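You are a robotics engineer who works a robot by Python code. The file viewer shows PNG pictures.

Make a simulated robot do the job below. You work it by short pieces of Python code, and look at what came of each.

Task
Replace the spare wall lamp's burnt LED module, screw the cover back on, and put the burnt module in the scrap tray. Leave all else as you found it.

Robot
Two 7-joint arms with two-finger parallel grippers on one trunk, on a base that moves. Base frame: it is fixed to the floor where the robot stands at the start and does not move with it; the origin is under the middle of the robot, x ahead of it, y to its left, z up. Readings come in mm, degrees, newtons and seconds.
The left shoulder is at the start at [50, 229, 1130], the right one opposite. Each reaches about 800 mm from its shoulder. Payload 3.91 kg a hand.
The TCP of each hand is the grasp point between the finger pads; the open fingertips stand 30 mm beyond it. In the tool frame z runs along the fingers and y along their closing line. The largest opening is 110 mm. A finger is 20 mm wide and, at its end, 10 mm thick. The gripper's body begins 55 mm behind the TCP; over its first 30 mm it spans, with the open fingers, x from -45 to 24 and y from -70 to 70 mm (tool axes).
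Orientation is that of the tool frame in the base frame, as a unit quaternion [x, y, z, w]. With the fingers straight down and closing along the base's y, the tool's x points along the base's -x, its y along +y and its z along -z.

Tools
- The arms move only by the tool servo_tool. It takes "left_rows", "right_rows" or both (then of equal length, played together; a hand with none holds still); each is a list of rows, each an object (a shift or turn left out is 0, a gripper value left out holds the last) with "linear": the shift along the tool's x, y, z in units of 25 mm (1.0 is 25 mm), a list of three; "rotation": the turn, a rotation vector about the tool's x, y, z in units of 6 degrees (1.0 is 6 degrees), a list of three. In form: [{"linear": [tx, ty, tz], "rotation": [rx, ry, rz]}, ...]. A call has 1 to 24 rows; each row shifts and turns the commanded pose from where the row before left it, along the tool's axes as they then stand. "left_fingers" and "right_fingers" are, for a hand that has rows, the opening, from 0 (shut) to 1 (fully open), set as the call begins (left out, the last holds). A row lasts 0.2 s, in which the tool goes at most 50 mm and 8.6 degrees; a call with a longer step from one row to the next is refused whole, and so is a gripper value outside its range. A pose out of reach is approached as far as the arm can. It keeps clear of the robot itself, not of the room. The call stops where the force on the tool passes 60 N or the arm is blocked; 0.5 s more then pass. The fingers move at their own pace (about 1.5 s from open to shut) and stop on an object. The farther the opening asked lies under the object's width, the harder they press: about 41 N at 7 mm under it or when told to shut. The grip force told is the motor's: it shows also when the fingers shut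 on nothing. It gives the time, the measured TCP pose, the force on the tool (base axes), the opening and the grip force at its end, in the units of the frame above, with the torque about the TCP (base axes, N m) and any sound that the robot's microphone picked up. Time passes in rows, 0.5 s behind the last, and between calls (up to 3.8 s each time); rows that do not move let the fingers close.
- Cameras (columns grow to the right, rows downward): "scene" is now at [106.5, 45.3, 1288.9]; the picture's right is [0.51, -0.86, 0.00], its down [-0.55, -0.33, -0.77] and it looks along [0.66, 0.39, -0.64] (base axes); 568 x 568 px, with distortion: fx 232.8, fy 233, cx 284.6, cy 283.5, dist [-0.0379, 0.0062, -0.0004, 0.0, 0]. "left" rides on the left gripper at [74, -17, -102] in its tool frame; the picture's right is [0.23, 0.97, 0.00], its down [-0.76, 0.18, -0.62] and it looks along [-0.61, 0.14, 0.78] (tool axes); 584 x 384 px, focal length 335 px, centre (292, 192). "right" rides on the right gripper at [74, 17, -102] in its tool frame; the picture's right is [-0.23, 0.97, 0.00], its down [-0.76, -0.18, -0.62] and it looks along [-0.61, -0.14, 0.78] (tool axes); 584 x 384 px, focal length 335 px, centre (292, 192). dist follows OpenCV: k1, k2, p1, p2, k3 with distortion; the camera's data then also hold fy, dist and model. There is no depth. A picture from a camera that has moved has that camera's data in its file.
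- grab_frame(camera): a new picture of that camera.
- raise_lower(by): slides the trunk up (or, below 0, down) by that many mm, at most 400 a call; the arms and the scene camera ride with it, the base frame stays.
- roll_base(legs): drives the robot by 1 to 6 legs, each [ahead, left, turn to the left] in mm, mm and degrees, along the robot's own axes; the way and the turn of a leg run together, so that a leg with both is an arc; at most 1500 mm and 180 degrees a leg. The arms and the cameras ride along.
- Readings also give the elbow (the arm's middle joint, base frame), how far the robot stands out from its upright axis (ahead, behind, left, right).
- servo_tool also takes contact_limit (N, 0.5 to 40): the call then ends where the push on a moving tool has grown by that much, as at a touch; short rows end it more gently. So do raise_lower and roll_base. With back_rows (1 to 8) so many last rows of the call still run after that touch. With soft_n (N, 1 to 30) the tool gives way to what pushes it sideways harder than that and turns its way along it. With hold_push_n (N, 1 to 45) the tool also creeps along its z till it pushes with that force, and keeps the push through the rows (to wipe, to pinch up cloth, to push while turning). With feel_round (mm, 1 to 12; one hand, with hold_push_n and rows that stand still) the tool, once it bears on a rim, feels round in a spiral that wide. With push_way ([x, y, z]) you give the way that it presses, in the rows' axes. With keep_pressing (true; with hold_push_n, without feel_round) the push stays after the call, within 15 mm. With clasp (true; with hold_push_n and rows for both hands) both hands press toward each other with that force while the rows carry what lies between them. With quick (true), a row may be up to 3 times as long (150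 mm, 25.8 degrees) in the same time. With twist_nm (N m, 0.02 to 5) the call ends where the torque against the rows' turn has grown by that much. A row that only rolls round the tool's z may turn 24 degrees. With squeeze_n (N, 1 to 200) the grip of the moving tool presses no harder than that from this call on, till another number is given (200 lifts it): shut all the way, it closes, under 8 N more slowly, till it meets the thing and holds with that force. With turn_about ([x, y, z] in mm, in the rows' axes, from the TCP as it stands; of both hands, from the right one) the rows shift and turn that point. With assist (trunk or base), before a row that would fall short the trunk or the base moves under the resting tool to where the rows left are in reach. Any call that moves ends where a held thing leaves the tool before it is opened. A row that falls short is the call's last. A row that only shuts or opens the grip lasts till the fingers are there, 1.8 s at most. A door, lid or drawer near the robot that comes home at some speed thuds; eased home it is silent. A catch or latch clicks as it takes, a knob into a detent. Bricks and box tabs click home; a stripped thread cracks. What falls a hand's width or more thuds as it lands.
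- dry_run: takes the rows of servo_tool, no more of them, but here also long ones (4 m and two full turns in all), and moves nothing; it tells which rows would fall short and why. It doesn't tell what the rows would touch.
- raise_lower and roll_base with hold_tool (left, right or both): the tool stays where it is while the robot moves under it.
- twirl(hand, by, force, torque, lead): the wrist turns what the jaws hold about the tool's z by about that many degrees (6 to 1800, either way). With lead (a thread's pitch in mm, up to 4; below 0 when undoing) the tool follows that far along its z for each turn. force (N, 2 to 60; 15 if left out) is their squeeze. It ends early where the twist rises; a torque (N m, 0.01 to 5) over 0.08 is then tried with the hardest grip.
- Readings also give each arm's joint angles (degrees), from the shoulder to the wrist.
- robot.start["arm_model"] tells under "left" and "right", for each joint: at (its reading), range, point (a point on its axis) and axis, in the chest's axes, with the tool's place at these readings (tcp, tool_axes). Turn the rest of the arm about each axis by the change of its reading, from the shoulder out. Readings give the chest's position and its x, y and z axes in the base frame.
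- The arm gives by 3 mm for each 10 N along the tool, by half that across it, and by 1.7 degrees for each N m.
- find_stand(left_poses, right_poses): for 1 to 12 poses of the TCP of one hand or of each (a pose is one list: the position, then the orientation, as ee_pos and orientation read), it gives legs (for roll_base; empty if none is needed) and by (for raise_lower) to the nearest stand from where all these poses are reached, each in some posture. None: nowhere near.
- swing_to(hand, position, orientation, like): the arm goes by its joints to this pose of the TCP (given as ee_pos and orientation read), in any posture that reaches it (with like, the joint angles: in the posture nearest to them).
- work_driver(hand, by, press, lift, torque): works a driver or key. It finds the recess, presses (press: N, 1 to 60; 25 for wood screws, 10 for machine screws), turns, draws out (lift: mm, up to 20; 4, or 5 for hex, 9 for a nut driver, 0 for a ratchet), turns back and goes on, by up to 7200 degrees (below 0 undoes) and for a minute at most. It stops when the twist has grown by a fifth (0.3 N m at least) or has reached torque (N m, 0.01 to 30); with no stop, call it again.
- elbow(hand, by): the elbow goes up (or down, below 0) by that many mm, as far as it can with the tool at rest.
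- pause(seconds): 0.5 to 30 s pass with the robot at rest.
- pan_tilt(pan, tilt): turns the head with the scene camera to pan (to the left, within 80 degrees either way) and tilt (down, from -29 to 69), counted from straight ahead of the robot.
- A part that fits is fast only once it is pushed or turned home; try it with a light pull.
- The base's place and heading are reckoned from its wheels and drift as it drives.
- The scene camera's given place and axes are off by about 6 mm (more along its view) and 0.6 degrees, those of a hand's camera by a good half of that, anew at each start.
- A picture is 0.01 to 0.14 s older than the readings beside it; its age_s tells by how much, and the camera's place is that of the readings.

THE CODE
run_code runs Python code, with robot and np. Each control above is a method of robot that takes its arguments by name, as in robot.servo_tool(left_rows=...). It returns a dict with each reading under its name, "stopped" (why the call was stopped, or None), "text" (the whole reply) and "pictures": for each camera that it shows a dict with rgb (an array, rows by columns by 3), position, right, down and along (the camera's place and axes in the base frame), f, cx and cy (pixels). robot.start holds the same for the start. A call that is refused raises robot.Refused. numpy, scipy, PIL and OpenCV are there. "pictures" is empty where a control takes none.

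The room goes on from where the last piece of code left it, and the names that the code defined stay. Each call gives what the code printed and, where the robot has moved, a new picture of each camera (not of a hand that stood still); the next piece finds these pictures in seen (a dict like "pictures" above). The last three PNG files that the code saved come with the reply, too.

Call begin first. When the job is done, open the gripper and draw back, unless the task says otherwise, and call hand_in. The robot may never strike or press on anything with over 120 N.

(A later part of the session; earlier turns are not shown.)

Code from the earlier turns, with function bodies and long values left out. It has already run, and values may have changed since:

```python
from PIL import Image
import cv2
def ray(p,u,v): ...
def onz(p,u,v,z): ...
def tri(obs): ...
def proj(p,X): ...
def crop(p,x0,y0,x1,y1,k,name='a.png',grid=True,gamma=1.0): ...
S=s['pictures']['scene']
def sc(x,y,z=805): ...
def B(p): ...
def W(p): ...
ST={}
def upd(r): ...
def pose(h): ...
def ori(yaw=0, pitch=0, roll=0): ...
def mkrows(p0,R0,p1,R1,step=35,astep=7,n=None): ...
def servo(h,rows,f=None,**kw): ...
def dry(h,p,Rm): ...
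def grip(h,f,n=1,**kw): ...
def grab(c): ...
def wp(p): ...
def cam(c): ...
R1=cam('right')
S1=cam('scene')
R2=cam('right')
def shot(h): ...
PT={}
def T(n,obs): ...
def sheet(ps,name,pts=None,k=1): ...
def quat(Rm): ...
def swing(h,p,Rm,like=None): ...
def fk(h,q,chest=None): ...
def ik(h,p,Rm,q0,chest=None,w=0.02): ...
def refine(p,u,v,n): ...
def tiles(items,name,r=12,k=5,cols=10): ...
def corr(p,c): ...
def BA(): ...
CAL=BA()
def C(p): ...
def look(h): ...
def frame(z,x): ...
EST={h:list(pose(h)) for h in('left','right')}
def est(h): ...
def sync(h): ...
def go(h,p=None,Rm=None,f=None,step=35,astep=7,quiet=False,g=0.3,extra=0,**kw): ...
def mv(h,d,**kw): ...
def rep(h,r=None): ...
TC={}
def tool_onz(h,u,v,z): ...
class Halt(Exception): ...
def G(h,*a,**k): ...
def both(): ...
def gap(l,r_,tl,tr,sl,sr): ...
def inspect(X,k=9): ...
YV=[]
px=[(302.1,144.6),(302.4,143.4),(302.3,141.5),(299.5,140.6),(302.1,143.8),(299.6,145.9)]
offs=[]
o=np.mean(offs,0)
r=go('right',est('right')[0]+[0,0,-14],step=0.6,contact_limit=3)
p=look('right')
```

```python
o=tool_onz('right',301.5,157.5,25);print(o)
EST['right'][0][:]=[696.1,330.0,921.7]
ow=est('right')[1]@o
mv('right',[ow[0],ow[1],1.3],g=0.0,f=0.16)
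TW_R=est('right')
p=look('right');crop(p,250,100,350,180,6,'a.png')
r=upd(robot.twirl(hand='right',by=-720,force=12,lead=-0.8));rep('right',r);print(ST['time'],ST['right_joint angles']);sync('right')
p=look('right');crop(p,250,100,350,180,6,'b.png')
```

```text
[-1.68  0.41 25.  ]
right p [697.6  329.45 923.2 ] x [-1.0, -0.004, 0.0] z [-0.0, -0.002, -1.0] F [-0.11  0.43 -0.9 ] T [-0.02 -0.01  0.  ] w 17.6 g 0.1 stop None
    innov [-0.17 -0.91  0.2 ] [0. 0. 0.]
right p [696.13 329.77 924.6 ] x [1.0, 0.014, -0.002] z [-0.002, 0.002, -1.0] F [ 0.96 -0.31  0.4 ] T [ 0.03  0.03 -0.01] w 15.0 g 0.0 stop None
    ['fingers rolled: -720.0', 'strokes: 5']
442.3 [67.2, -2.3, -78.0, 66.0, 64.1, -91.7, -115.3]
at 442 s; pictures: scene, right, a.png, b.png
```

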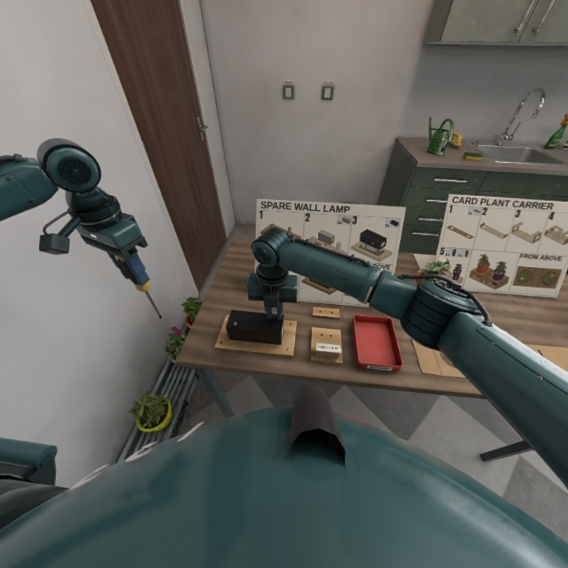

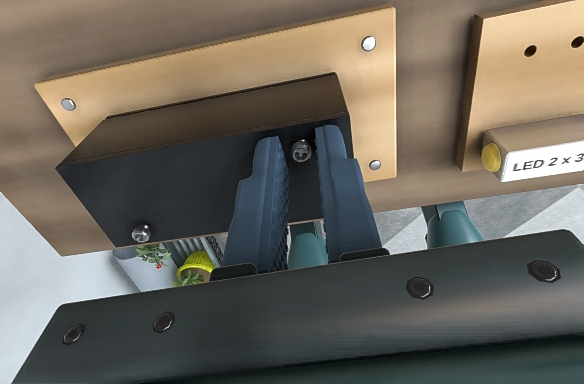

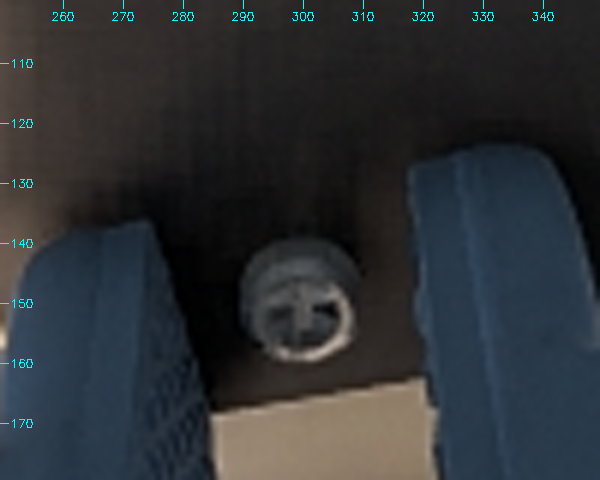

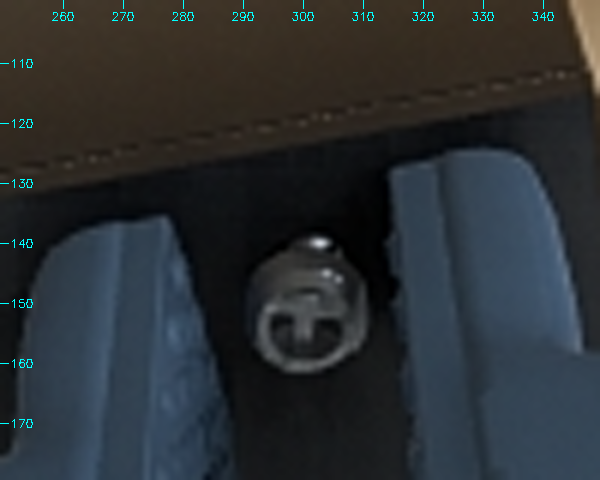

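```python
print(W(ST['right_elbow']))
r=upd(robot.twirl(hand='right',by=-1800,force=12,lead=-0.8));rep('right',r);print(ST['time'],ST['right_joint angles'],W(ST['right_elbow']));sync('right')
p=look('right');crop(p,250,100,350,180,6,'b.png')
```

```text
[ 555.42   63.23 1111.2 ]
right p [696.07 328.56 930.  ] x [0.757, 0.654, -0.006] z [-0.005, -0.003, -1.0] F [0.53 0.09 0.6 ] T [-0.03 -0.03 -0.01] w 8.0 g 25.0 stop it has come off its thread and is still held
    ['fingers rolled: -220.0', 'strokes: 2', 'stopped: it has come off its thread and is still held']
457.2 [68.1, -2.3, -78.4, 66.1, 65.3, -92.1, -155.1] [ 553.92   63.86 1121.6 ]
at 457 s; pictures: scene, right, b.png
```

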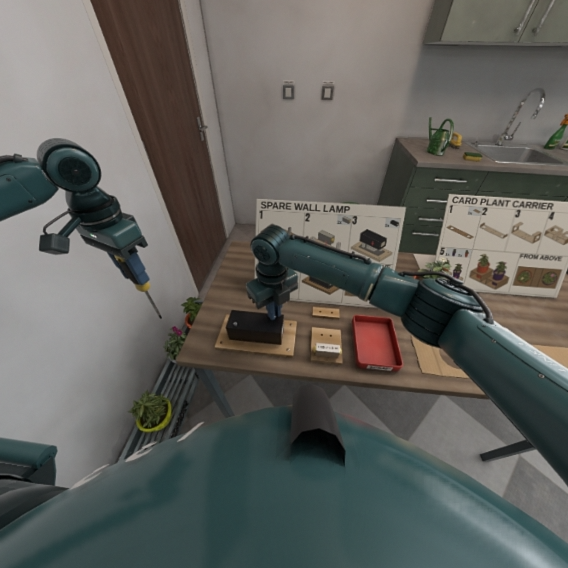

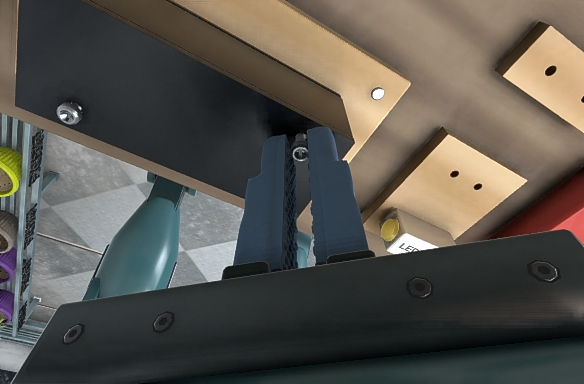

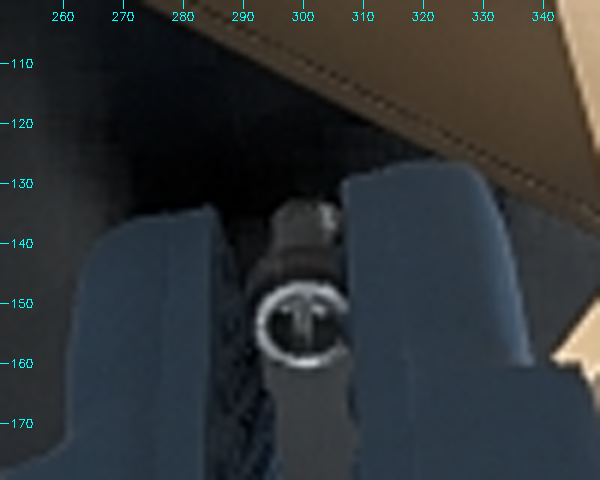

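```python
OUT_R=est('right')
mv('right',[0,0,20],step=3,contact_limit=6)
p=look('right');crop(p,250,90,350,180,8,'a.png')
print(proj(p,[696.6,329.5,892]),[proj(TC['right'],[0,0,z]) for z in(26,30,40,45,50)])
```

```text
right p [694.98 327.77 950.3 ] x [0.757, 0.654, -0.006] z [-0.005, -0.003, -1.0] F [-1.25 -0.55 -0.4 ] T [-0.02  0.02  0.01] w 8.0 g 25.5 stop None
    innov [-1.09 -0.79  0.3 ] [0. 0. 0.]
[300.81 116.19] [array([299.75, 153.37]), array([299.59, 148.73]), array([299.23, 137.92]), array([299.07, 132.9 ]), array([298.91, 128.11])]
at 459 s; pictures: scene, right, a.png
```

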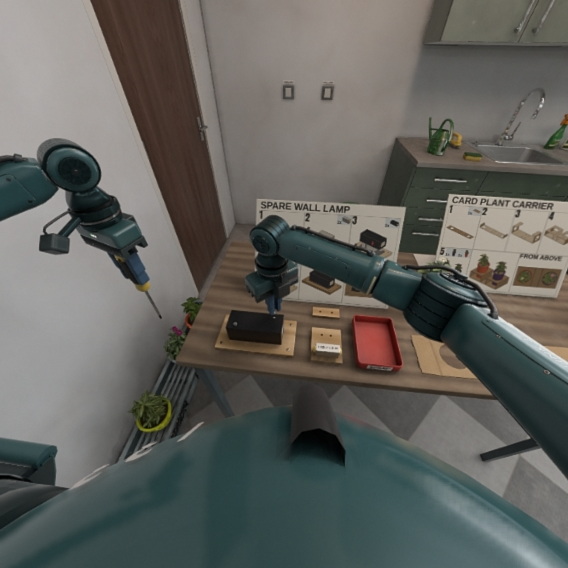

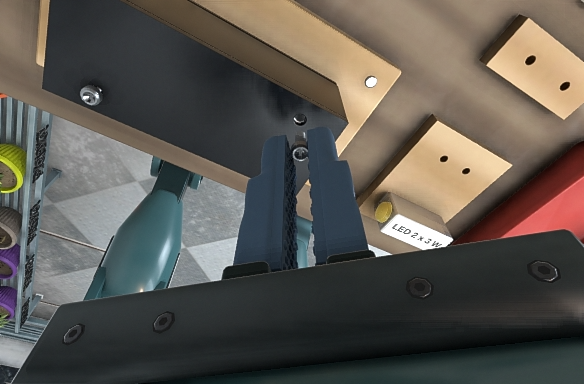

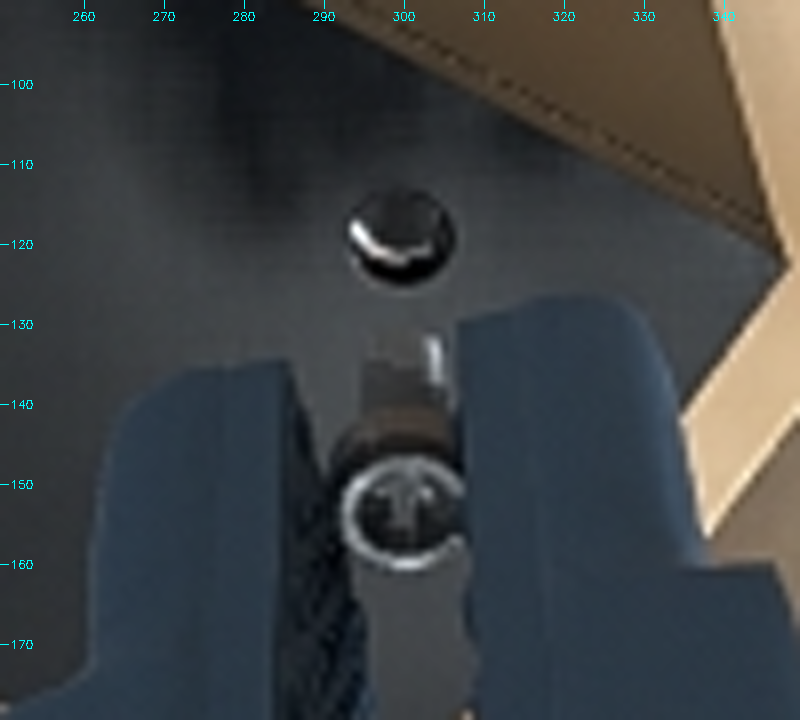

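```python
mv('right',[0,0,15],quiet=True)
G('right',[720,280,965],ori(110,0),quiet=True,astep=8)
G('right',[774,204,940],ori(0,0),quiet=True,astep=8)
G('right',[774.5,203.7,890],ori(0,0),step=10)
p=look('right');crop(p,250,90,350,180,8,'a.png');print(proj(p,PT['sh2']),ST['right_joint angles'],W(ST['right_elbow']))
```

```text
right p [773.9  204.84 890.1 ] x [-1.0, 0.0, 0.004] z [-0.004, 0.002, -1.0] F [ 0.52 -0.42 -0.6 ] T [ 0.01 -0.01  0.03] w 8.0 g 24.7 stop None
    innov [-0.6   1.14  0.1 ] [ 0.14  0.22 -0.01]
[298.21 124.38] [52.5, 1.2, -45.1, 56.0, 35.3, -96.8, 35.4] [ 522.7   41.3 1060.1]
at 467 s; pictures: scene, right, a.png
```

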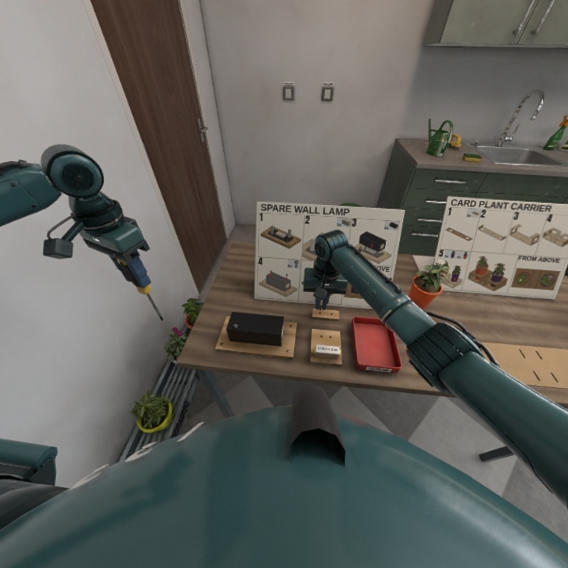

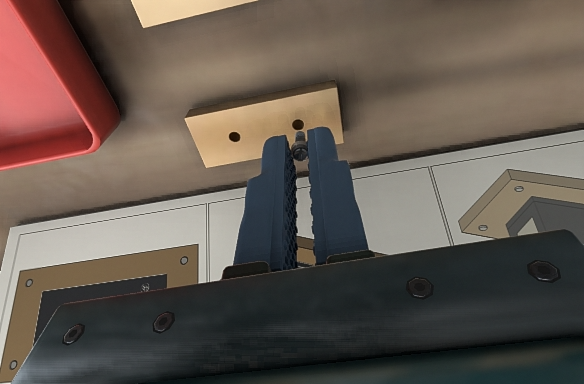

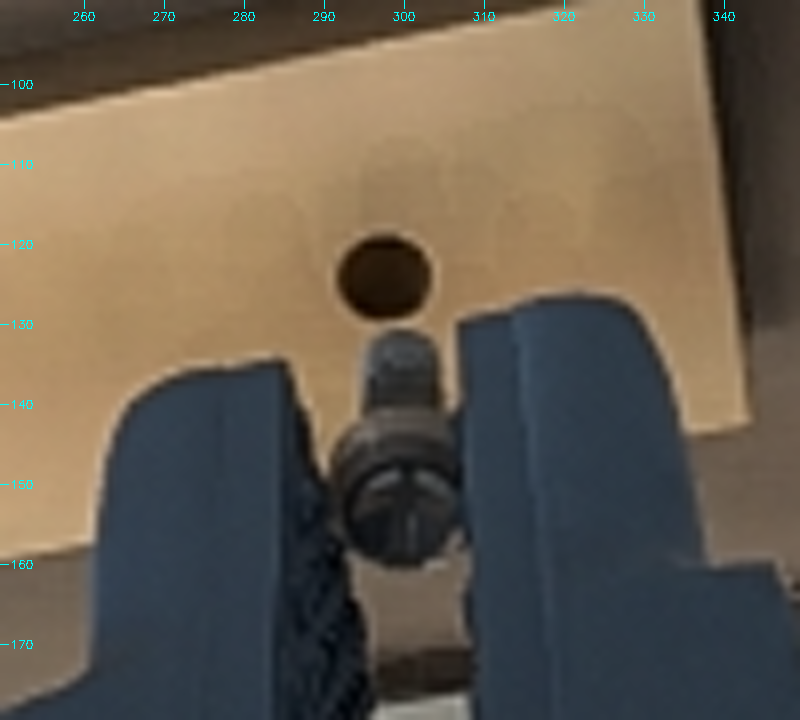

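```python
def relcam(h,p):
    # camera from the filtered TCP estimate and the averaged mount
    t,Rm=est(h);c=TC[h];q=dict(p)
    q['position']=t+Rm@c['position']
    for k in('right','down','along'): q[k]=Rm@c[k]
    q['f']=c['f'];q['tcp'],q['R']=t,Rm
    return q
def lk(h): return relcam(h,cam(h))
def darkblob(p,u,v,r=9,show=None):
    g=p['rgb'].astype(float)[:,:,0]
    x0,y0=int(round(u)),int(round(v));w=g[y0-r:y0+r+1,x0-r:x0+r+1]
    w=cv2.resize(w,None,fx=4,fy=4,interpolation=cv2.INTER_CUBIC)
    th=(np.percentile(w,85)+np.percentile(w,5))/2
    n,lab,st,cen=cv2.connectedComponentsWithStats((w<th).astype(np.uint8))
    c=np.array([w.shape[1]/2,w.shape[0]/2]);i=1+np.argmin([np.linalg.norm(cen[j]-c)+(1e3 if st[j,4]<200 else 0) for j in range(1,n)])
    return x0-r+(cen[i][0]+.5)/4-.5,y0-r+(cen[i][1]+.5)/4-.5
def two_view(X,z,yaws=(0,80),xy=None):
    obs=[]
    for y in yaws:
        G('right',[*(X[:2] if xy is None else xy),z],ori(y,0),quiet=True,g=0.1,astep=8)
        p=lk('right');uv=darkblob(p,*proj(p,X));obs.append((p,*uv))
    tiles([(p,u,v,'') for p,u,v in obs],'a.png',r=25,k=6,cols=len(obs))
    X,e=tri(obs);print(X,e);return X
H2=two_view(PT['sh2'],892,(0,80,-60,0))
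```

```text
[775.88 203.43 830.82] [0.1, 0.2, 0.6, 0.4]
at 476 s; pictures: scene, a.png
```

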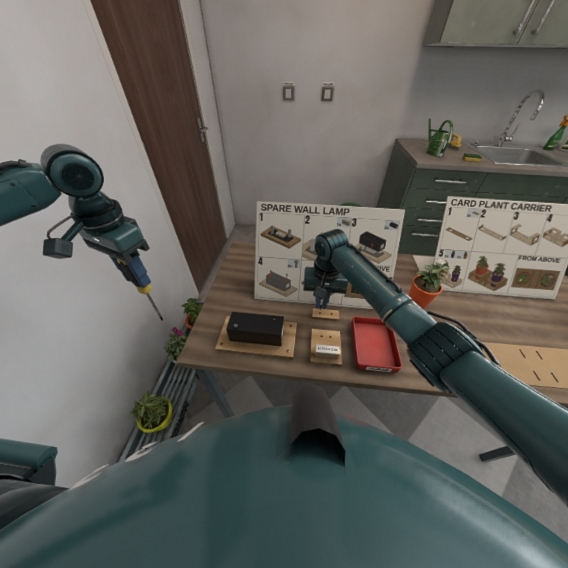

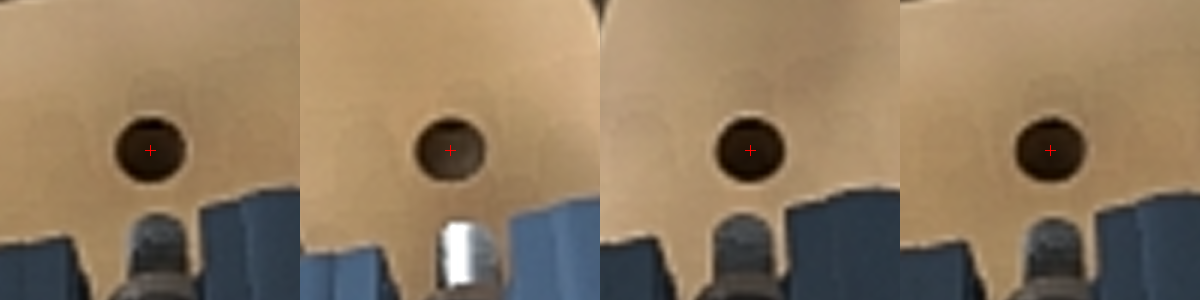

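```python
so=tool_onz('right',299.7,135,43);print(so);so[0]=0
tgt=H2-ori(0,0)@so
G('right',tgt+[0,0,2.5],ori(0,0),step=4,g=0.1)
p=lk('right');crop(p,270,105,330,170,8,'a.png')
def down(h,d,lim=3,step=0.6,quiet=False):
    p0,R0=est(h)
    r=go(h,p0+[0,0,-d],step=step,contact_limit=lim,quiet=True,g=0.1)
    if r['bad']:
        EST[h]=[np.r_[p0[:2],pose(h)[0][2]],R0]
    elif not quiet: rep(h,r)
    return r
r=down('right',16,3,0.7)
p=lk('right');crop(p,270,105,330,170,8,'b.png')
```

```text
[-0.13  0.25 43.  ]
right p [774.8  204.74 875.5 ] x [-1.0, 0.0, -0.002] z [0.002, -0.002, -1.0] F [0.85 0.63 0.3 ] T [ 0.01 -0.02  0.03] w 8.0 g 25.4 stop None
    innov [-1.07  1.57 -0.82] [-0.13 -0.1  -0.01]
right p [774.51 203.89 863.  ] x [-1.0, 0.002, -0.006] z [0.006, -0.003, -1.0] F [-0.33  0.38  1.2 ] T [-0.01 -0.01  0.  ] w 8.0 g 24.9 stop stopped in row 22 (right hand): the force on the tool changed by as much as was asked; the commanded pose now lies on the row's line, as far along as the tool got
    ["stopped in row 22 (right hand): the force on the tool changed by as much as was asked; the commanded pose now lies on the row's line, as far along as the tool got"]
    innov [-1.26  0.55  2.76] [-0.14 -0.32 -0.12]
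at 483 s; pictures: scene, right, a.png, b.png
```

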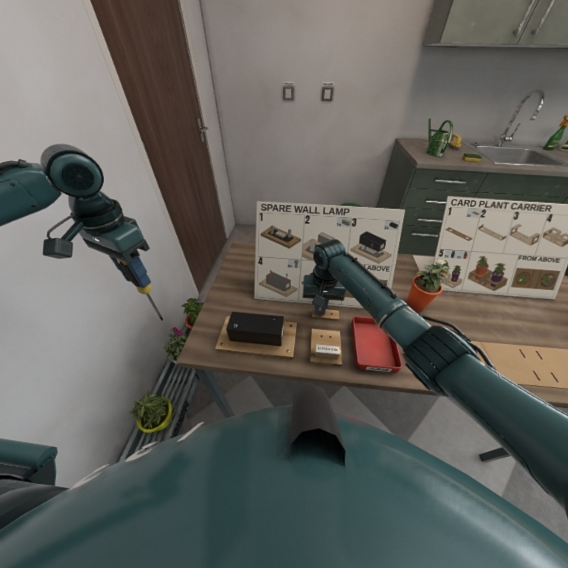

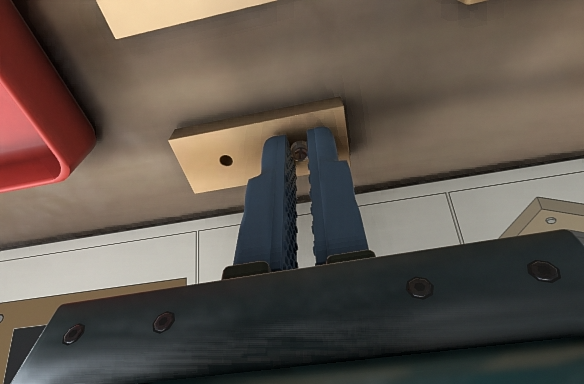

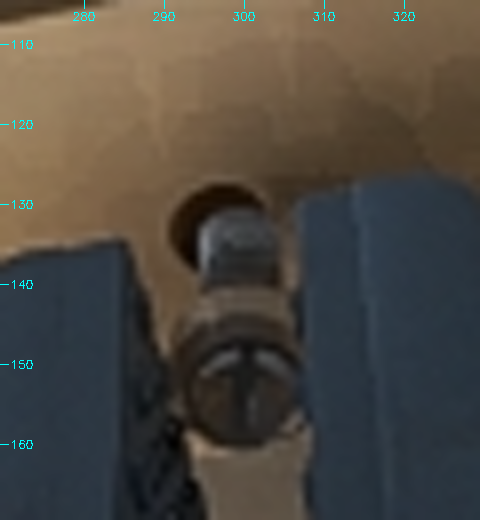

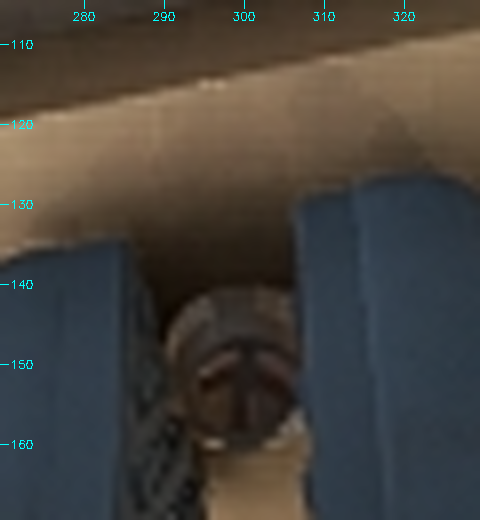

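```python
IN_H2=pose('right')
grip('right',0.2)
mv('right',[0,0,20],step=5,quiet=True)
p=lk('right');crop(p,200,80,360,190,5,'a.png')
G('right',[760,220,960],ori(0,0),quiet=True)
G('left',[620,660,1110],ori(-20,0),quiet=True)
dry('right',[663.2,426,925],ori(30,0))
```

```text
right p [776.36 203.89 862.3 ] x [-1.0, 0.0, -0.004] z [0.004, -0.0, -1.0] F [-0.21  0.45  0.1 ] T [ 0.01 -0.01  0.02] w 21.6 g 0.1 stop None
every row is in reach
at 486 s; pictures: scene, right, left, a.png
```

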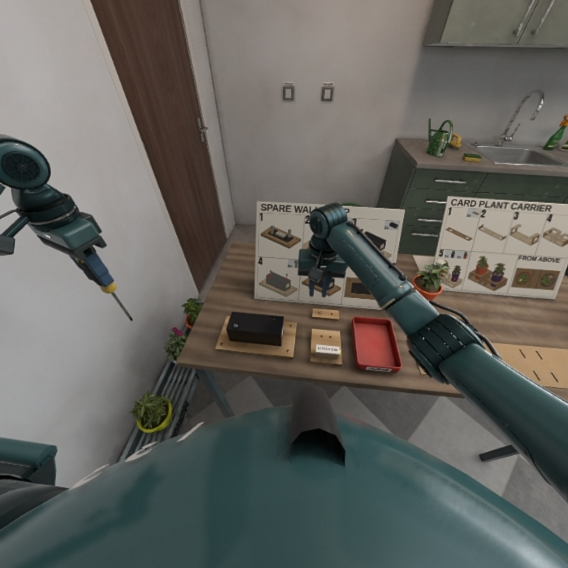

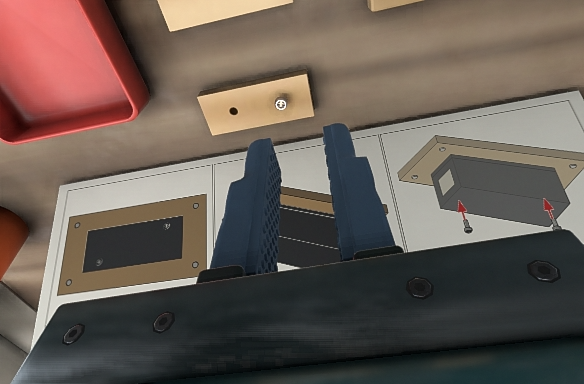

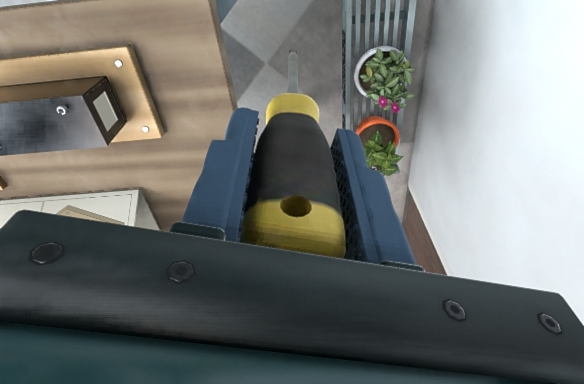

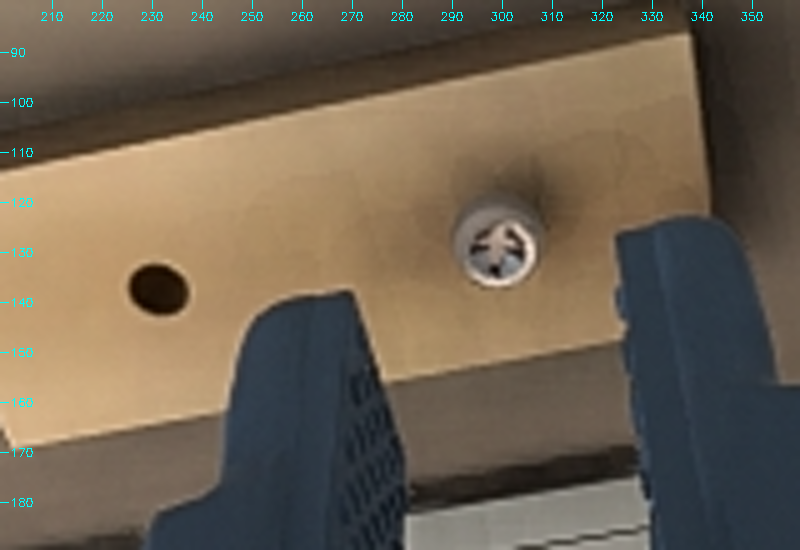

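```python
G('right',[663.2,426,950],ori(30,0),quiet=True)
G('right',[663.2,426,933],ori(30,0),step=5);print(ST['right_joint angles'],W(ST['right_elbow']))
YV=[]
for yaw in(110,20):
    G('right',[663.2,426,933],ori(yaw,0),quiet=True,astep=8,g=0.15)
    p=lk('right');YV.append(p);print(yaw,pose('right')[0],proj(p,PT['sL']+[0,0,1.7]))
tiles([(p,300,143,str(i)) for i,p in enumerate(YV)],'a.png',r=25,k=8,cols=2)
```

```text
right p [663.17 425.49 933.7 ] x [-0.866, -0.501, 0.003] z [-0.001, -0.004, -1.0] F [0.19 0.88 0.7 ] T [-0.01 -0.02  0.03] w 21.6 g 0.0 stop None
    innov [-0.03 -0.51  0.7 ] [-0.24  0.08  0.05]
[61.7, -21.3, -69.1, 49.9, 49.6, -94.6, 34.4] [ 520.45  162.46 1113.  ]
110 [664.23 425.67 932.9 ] [299.23 143.16]
20 [664.48 425.41 933.1 ] [299.78 142.97]
at 494 s; pictures: scene, right, a.png
```

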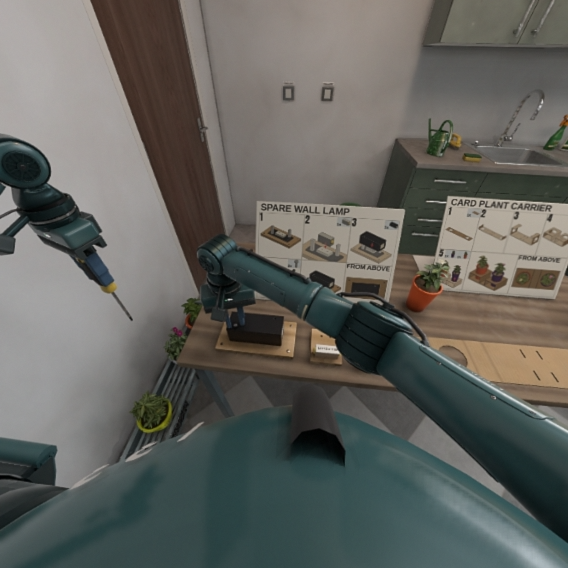

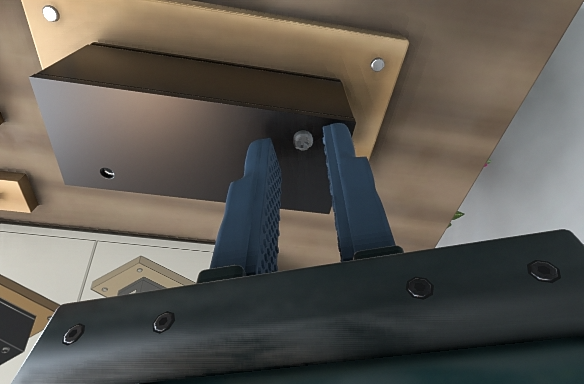

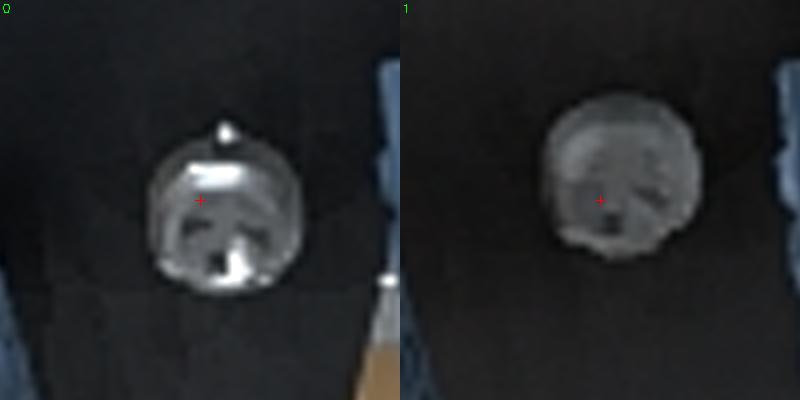

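```python
X,e=tri([(YV[0],303.1,147.4),(YV[1],302.8,142.3)]);print(X,e)
G('right',[X[0],X[1],923.6],ori(20,0),step=2,g=0.1,f=0.16,contact_limit=4)
p=lk('right');crop(p,270,120,330,180,8,'a.png')
```

```text
[661.63 427.13 899.72] [0.2, 0.2]
right p [660.86 428.04 921.3 ] x [-0.941, -0.338, 0.003] z [-0.004, 0.002, -1.0] F [ 0.   0.  -0.6] T [-0.02  0.    0.02] w 17.7 g 0.1 stop None
    innov [-0.77  0.91 -2.3 ] [ 0.1   0.24 -0.25]
at 496 s; pictures: scene, right, a.png
```

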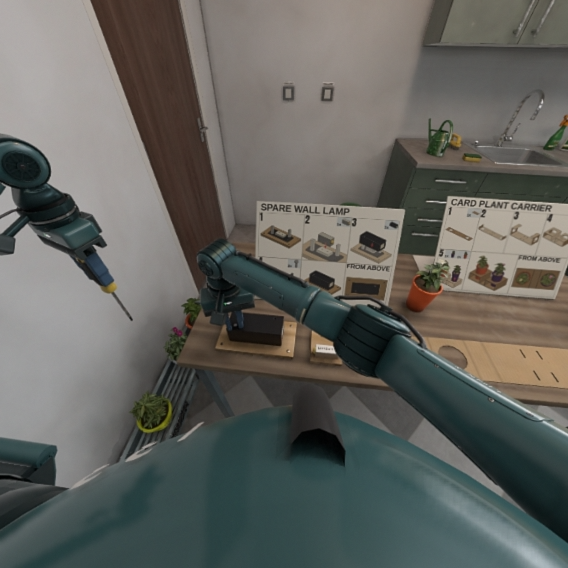

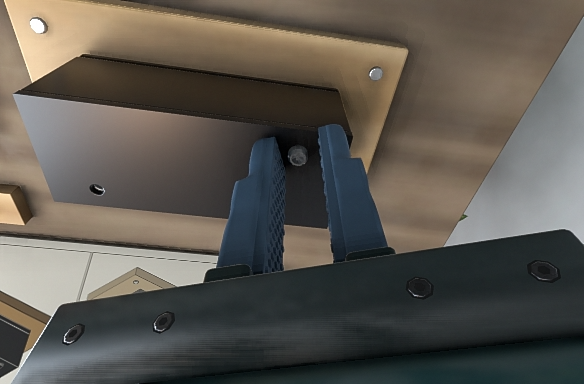

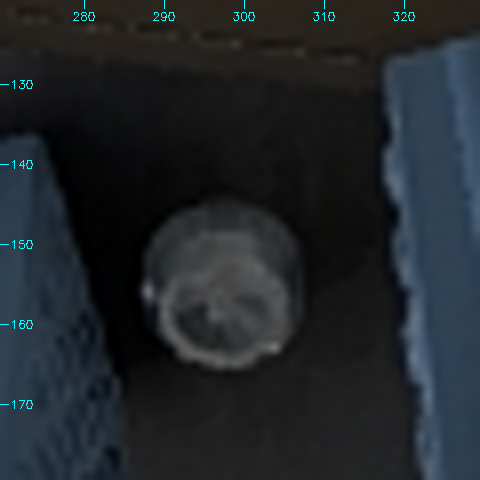

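```python
o=tool_onz('right',297.6,158,23.6);print(o)
ow=est('right')[1]@o
mv('right',[ow[0]*.8,ow[1]*.8,1.5],g=0.1)
p=lk('right');crop(p,270,120,330,180,8,'a.png')
r=upd(robot.twirl(hand='right',by=-1800,force=12,lead=-0.8));rep('right',r);print(ST['time'],ST['right_joint angles'],W(ST['right_elbow']));sync('right')
p=lk('right');crop(p,270,120,330,180,8,'b.png')
```

```text
[-0.66 -1.16 23.6 ]
right p [662.33 426.8  924.3 ] x [-0.941, -0.338, 0.001] z [-0.002, 0.002, -1.0] F [-0.43 -0.11  0.2 ] T [-0.02  0.01 -0.02] w 17.7 g 0.0 stop None
    innov [-0.03  0.27 -0.57] [ 0.1   0.1  -0.23]
right p [662.8  426.19 931.6 ] x [0.764, 0.645, -0.005] z [0.003, -0.012, -1.0] F [0.12 0.08 0.1 ] T [-0.03 -0.01  0.01] w 7.7 g 27.0 stop it has come off its thread and is still held
    ['fingers rolled: -740.0', 'strokes: 5', 'stopped: it has come off its thread and is still held']
545.3 [68.2, -19.8, -81.1, 49.8, 63.6, -89.2, -151.8] [ 537.19  155.64 1132.5 ]
at 545 s; pictures: scene, right, a.png, b.png
```

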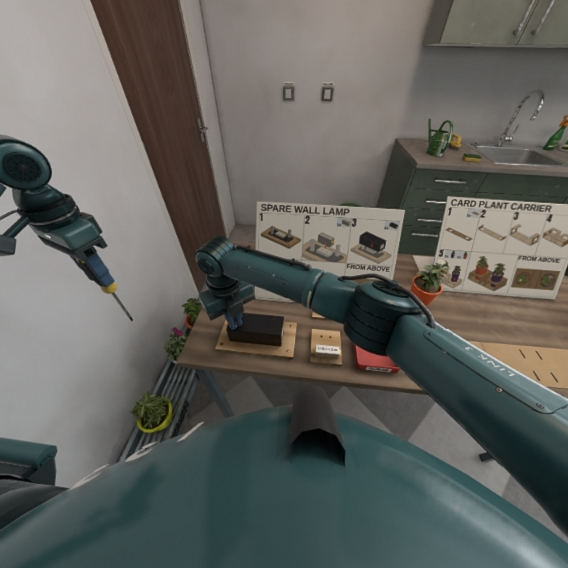

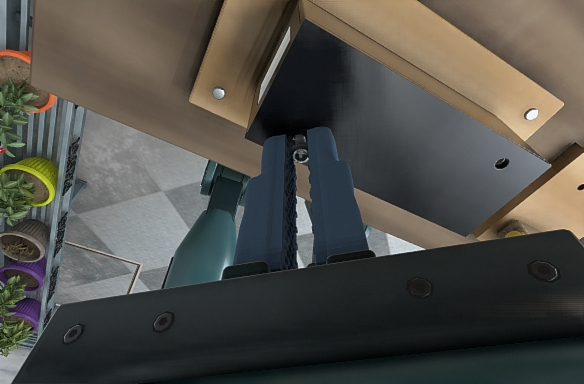

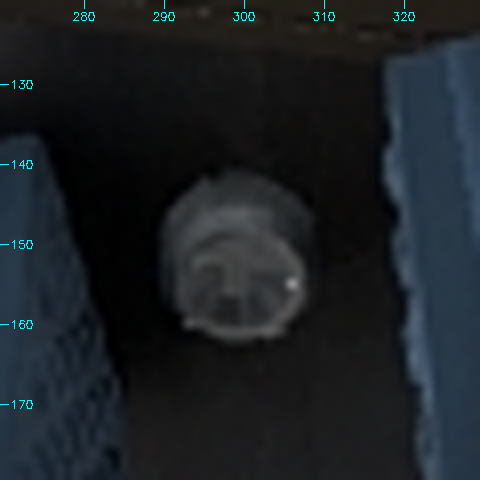

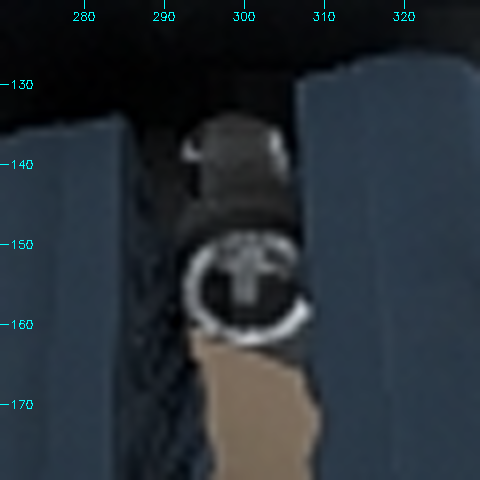

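```python
OUT_L=est('right')
mv('right',[0,0,20],step=3,contact_limit=6)
p=lk('right');crop(p,270,100,330,170,8,'b.png')
G('right',[675,400,965],ori(130,0),quiet=True,astep=8)
G('right',[774,190,950],ori(0,0),quiet=True,astep=8)
H1=two_view(PT['sh1']+(H2-PT['sh2']),892,(0,80,-60,0))
G('right',H1+[0,0,43+3],ori(0,0),step=4,g=0.1)
p=lk('right');crop(p,270,105,330,170,8,'c.png')
```

```text
right p [662.2  427.65 950.5 ] x [0.766, 0.643, -0.003] z [0.004, -0.009, -1.0] F [-0.59  1.05  0.6 ] T [-0.01 -0.04 -0.03] w 7.7 g 26.0 stop None
    innov [-0.6   1.46 -1.1 ] [ 0.14 -0.08 -0.15]
[775.05 167.91 833.33] [0.5, 0.5, 0.8, 0.2]
right p [774.85 167.89 877.6 ] x [-1.0, 0.0, 0.002] z [-0.002, 0.0, -1.0] F [ 0.14  0.17 -0.2 ] T [ 0.02 -0.04  0.01] w 7.7 g 26.8 stop None
    innov [-0.2  -0.02 -1.73] [ 0.01  0.11 -0.01]
at 565 s; pictures: scene, right, b.png, a.png, c.png
```

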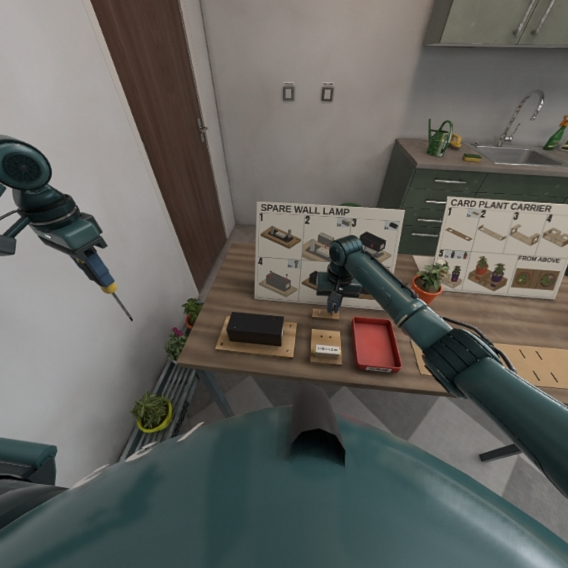

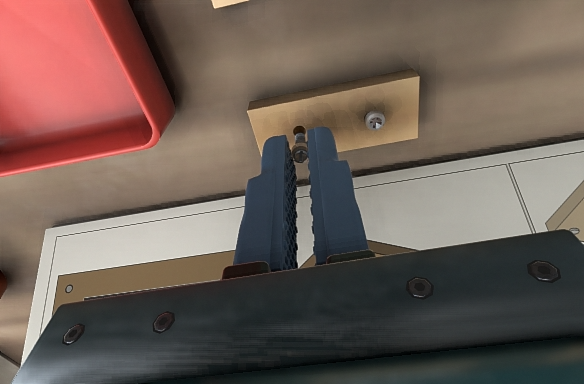

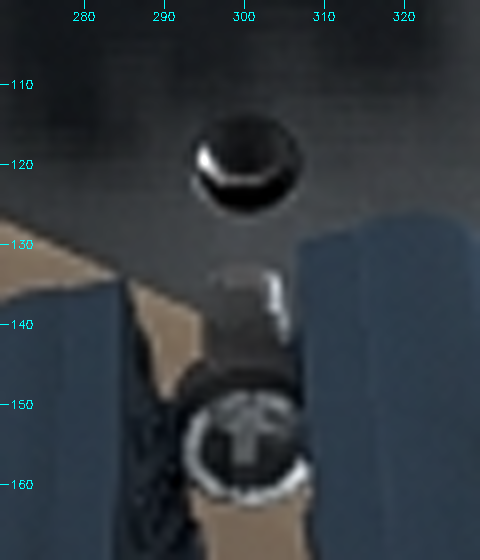

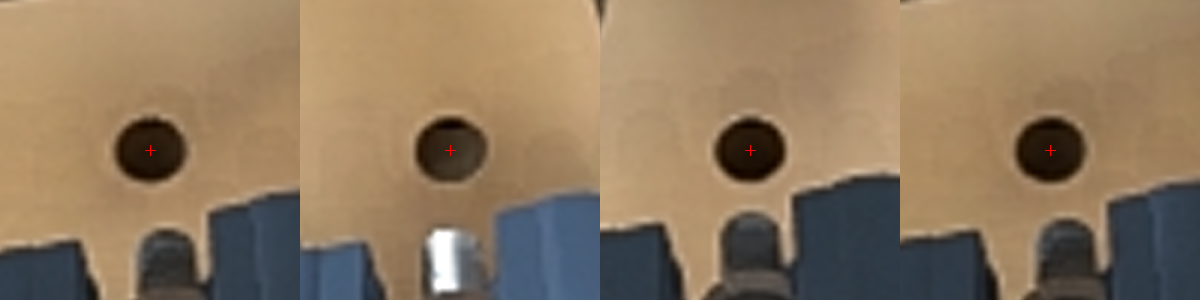

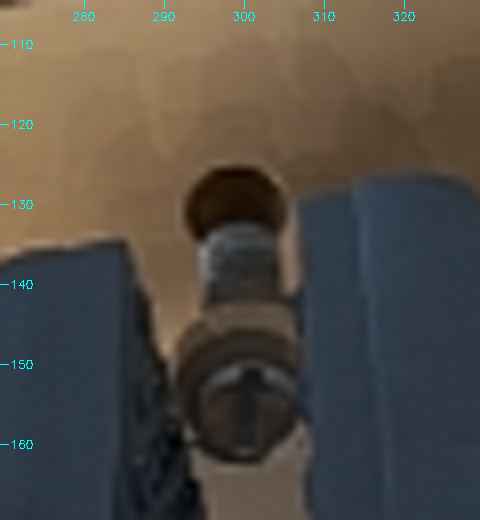

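```python
r=down('right',20,3,0.85)
p=lk('right');crop(p,270,105,330,170,8,'b.png')
if pose('right')[0][2]<866:
    IN_H1=pose('right')
    grip('right',0.2)
    mv('right',[0,0,25],step=5,quiet=True)
    p=lk('right');crop(p,240,80,400,190,5,'a.png')
```

```text
right p [774.3  168.62 863.  ] x [-1.0, 0.0, 0.002] z [-0.002, 0.0, -1.0] F [0.53 0.09 0.6 ] T [ 0.02 -0.01 -0.02] w 7.7 g 27.2 stop stopped in row 23 (right hand): the force on the tool changed by as much as was asked; the commanded pose now lies on the row's line, as far along as the tool got
    ["stopped in row 23 (right hand): the force on the tool changed by as much as was asked; the commanded pose now lies on the row's line, as far along as the tool got"]
    innov [-0.73  0.71  3.85] [ 0.01  0.1  -0.01]
right p [774.27 168.52 862.9 ] x [-1.0, 0.0, 0.002] z [-0.002, 0.0, -1.0] F [0.26 0.25 0.2 ] T [0.02 0.03 0.01] w 22.1 g 0.2 stop None
at 572 s; pictures: scene, right, b.png, a.png
```

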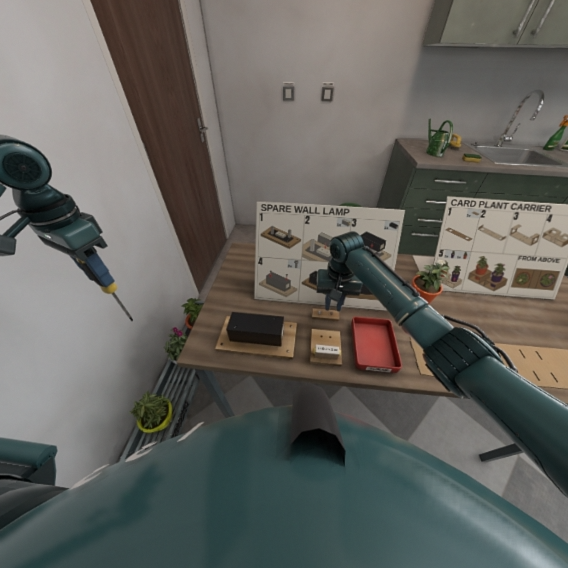

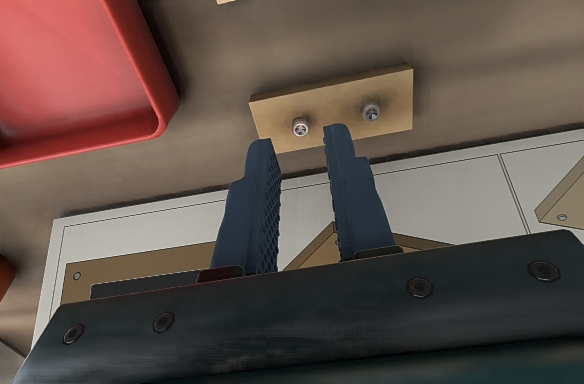

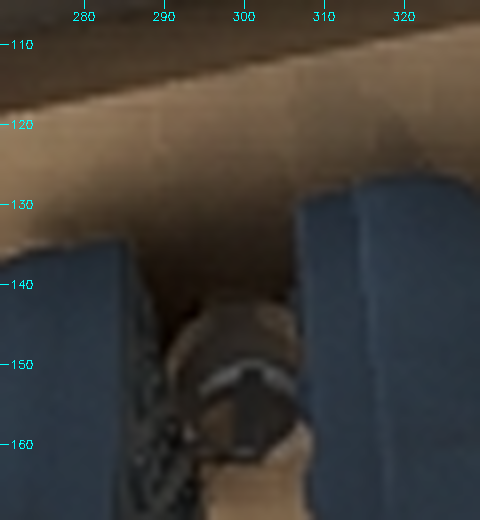

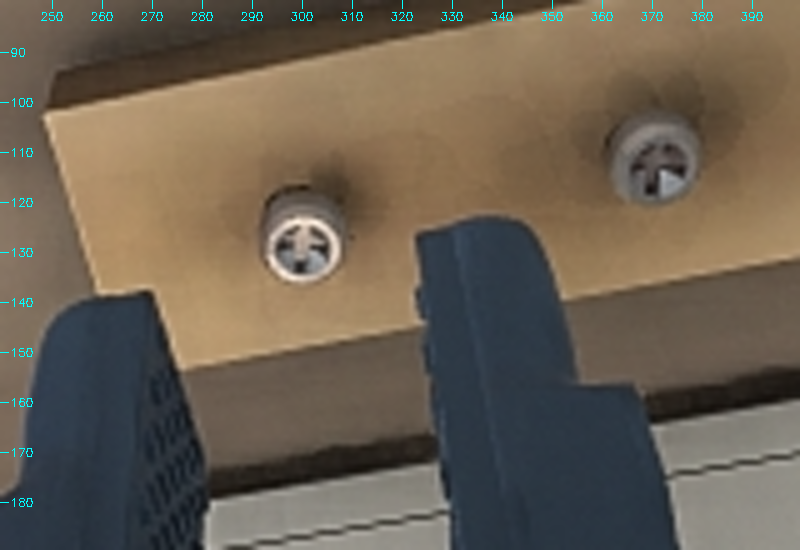

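```python
G('right',[740,230,980],ori(40,0),quiet=True,f=0.8)
r=upd(robot.raise_lower(by=-70));sync('left');sync('right');rep('left');rep('right')
G('right',[700,330,980],ori(88.5,0),quiet=True)
p1=look('right');crop(p1,0,0,584,384,2,'a.png')
R2c=corr(R2,CAL['right']);R1c=corr(R1,CAL['right'])
print('sign foot',onz(R2c,172,65,821),onz(R1c,442,185,821),onz(R1c,250,213,821))
print('sign top',tri([(S1,253,162),(wp(S),262,164)]),tri([(S1,420,169),(wp(S),380,175),(R2c,228,260)]))
```

```text
left p [ 620.66  661.46 1037.  ] x [-0.94, 0.342, -0.0] z [-0.001, -0.002, -1.0] F [ 0.59 -0.13 -0.6 ] T [ 0.03 -0.02 -0.02] w 32.2 g 41.0 stop None
right p [739.25 232.25 910.8 ] x [-0.766, -0.643, -0.003] z [0.004, -0.001, -1.0] F [ 0.53 -0.83 -0.3 ] T [-0.02  0.01 -0.04] w 88.5 g 0.0 stop None
sign foot [812.22  -5.07 821.  ] [823.41 415.44 821.  ] [813.37 187.33 821.  ]
sign top (array([1032.7 ,  417.  , 1063.79]), [2.0, 2.0]) (array([ 977.37,  -22.26, 1078.67]), [2.3, 3.3, 5.4])
at 576 s; pictures: scene, right, left, a.png
```

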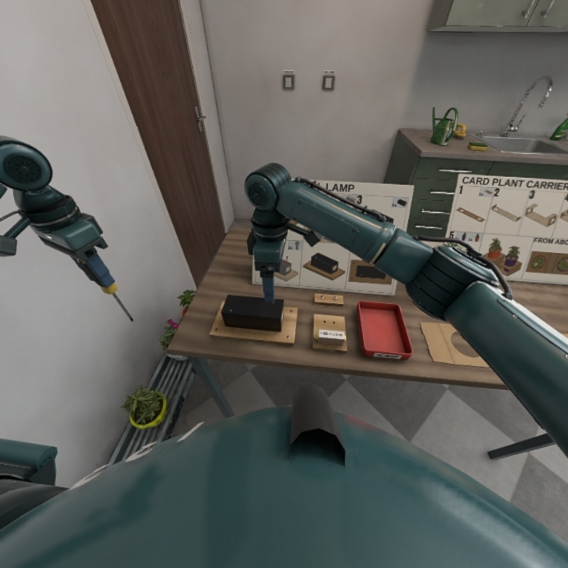

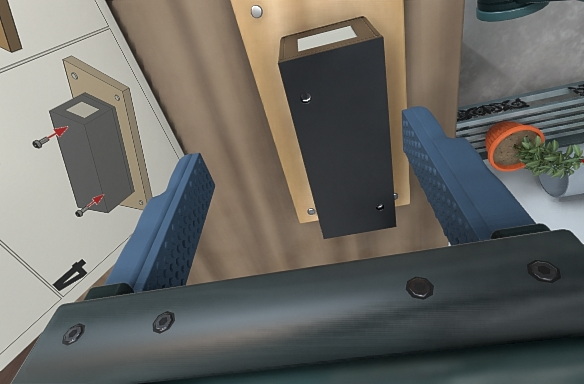

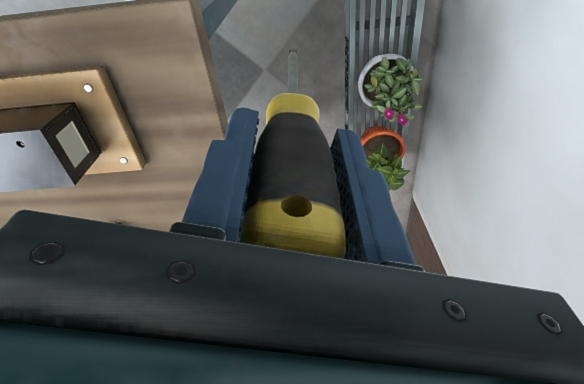

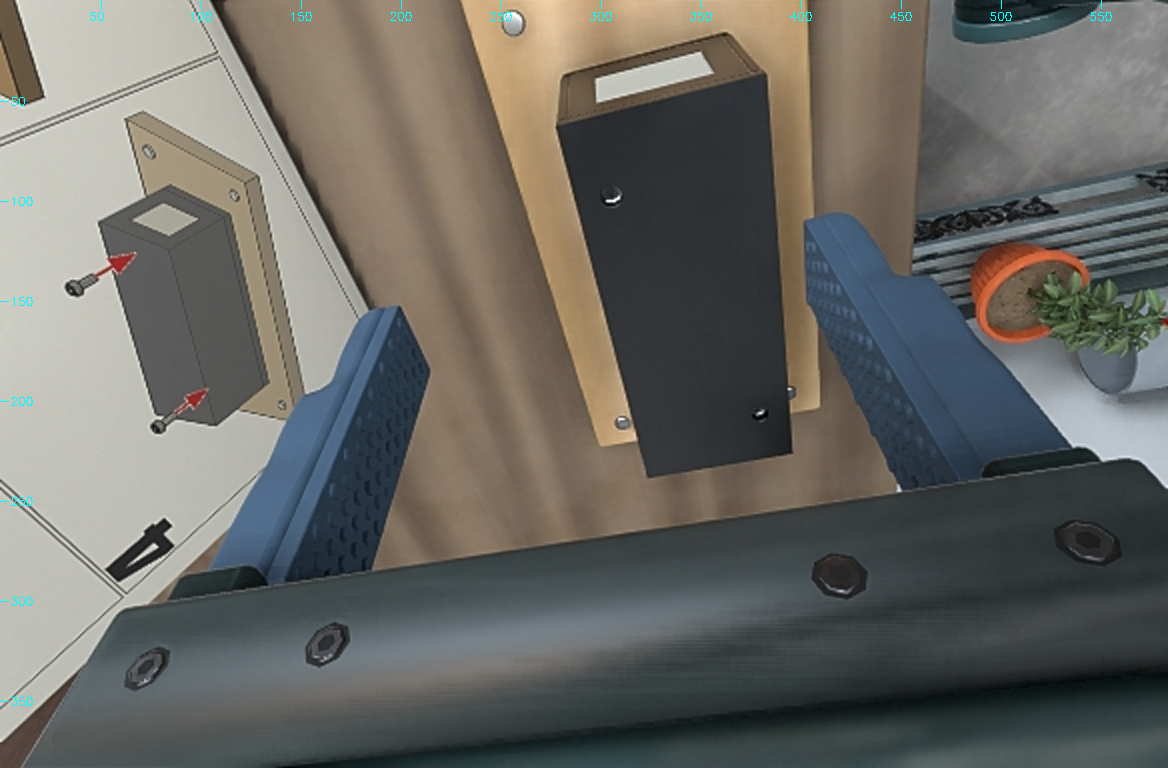

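```python
cs=np.array([onz(p1,*x,892.3) for x in[(278,62.5),(383,36.5),(395.5,226),(323,238.5)]]);print(cs,cs.mean(0))
print(onz(p1,305,97.5,892.3),onz(p1,379.5,206.5,892.3))
CC=np.array([680.0,377.8])
RC=ori(88.5,0)
G('right',[*CC,950],RC,quiet=True,f=0.72)
G('right',[*CC,892],RC,step=8,contact_limit=5)
p=look('right');crop(p,100,0,484,300,2,'a.png')
grip('right',0,squeeze_n=20)
COV0=pose('right');COVimg=look('right')
```

```text
[[706.58 307.88 892.3 ]
 [648.86 309.29 892.3 ]
 [652.34 452.53 892.3 ]
 [710.39 451.39 892.3 ]] [679.54 380.27 892.3 ]
[696.79 331.45 892.3 ] [662.53 428.82 892.3 ]
right p [680.37 378.14 892.5 ] x [-0.028, -1.0, 0.001] z [-0.002, -0.001, -1.0] F [ 0.33 -0.38  0.3 ] T [ 0.01  0.05 -0.04] w 79.7 g 0.1 stop None
    innov [0.37 0.34 0.5 ] [-0.07  0.09 -0.09]
right p [680.44 378.43 892.3 ] x [-0.025, -1.0, -0.007] z [-0.001, 0.007, -1.0] F [-0.93 -1.44  1.3 ] T [0.06 0.01 0.  ] w 57.7 g 20.7 stop None
at 581 s; pictures: scene, right, a.png
```

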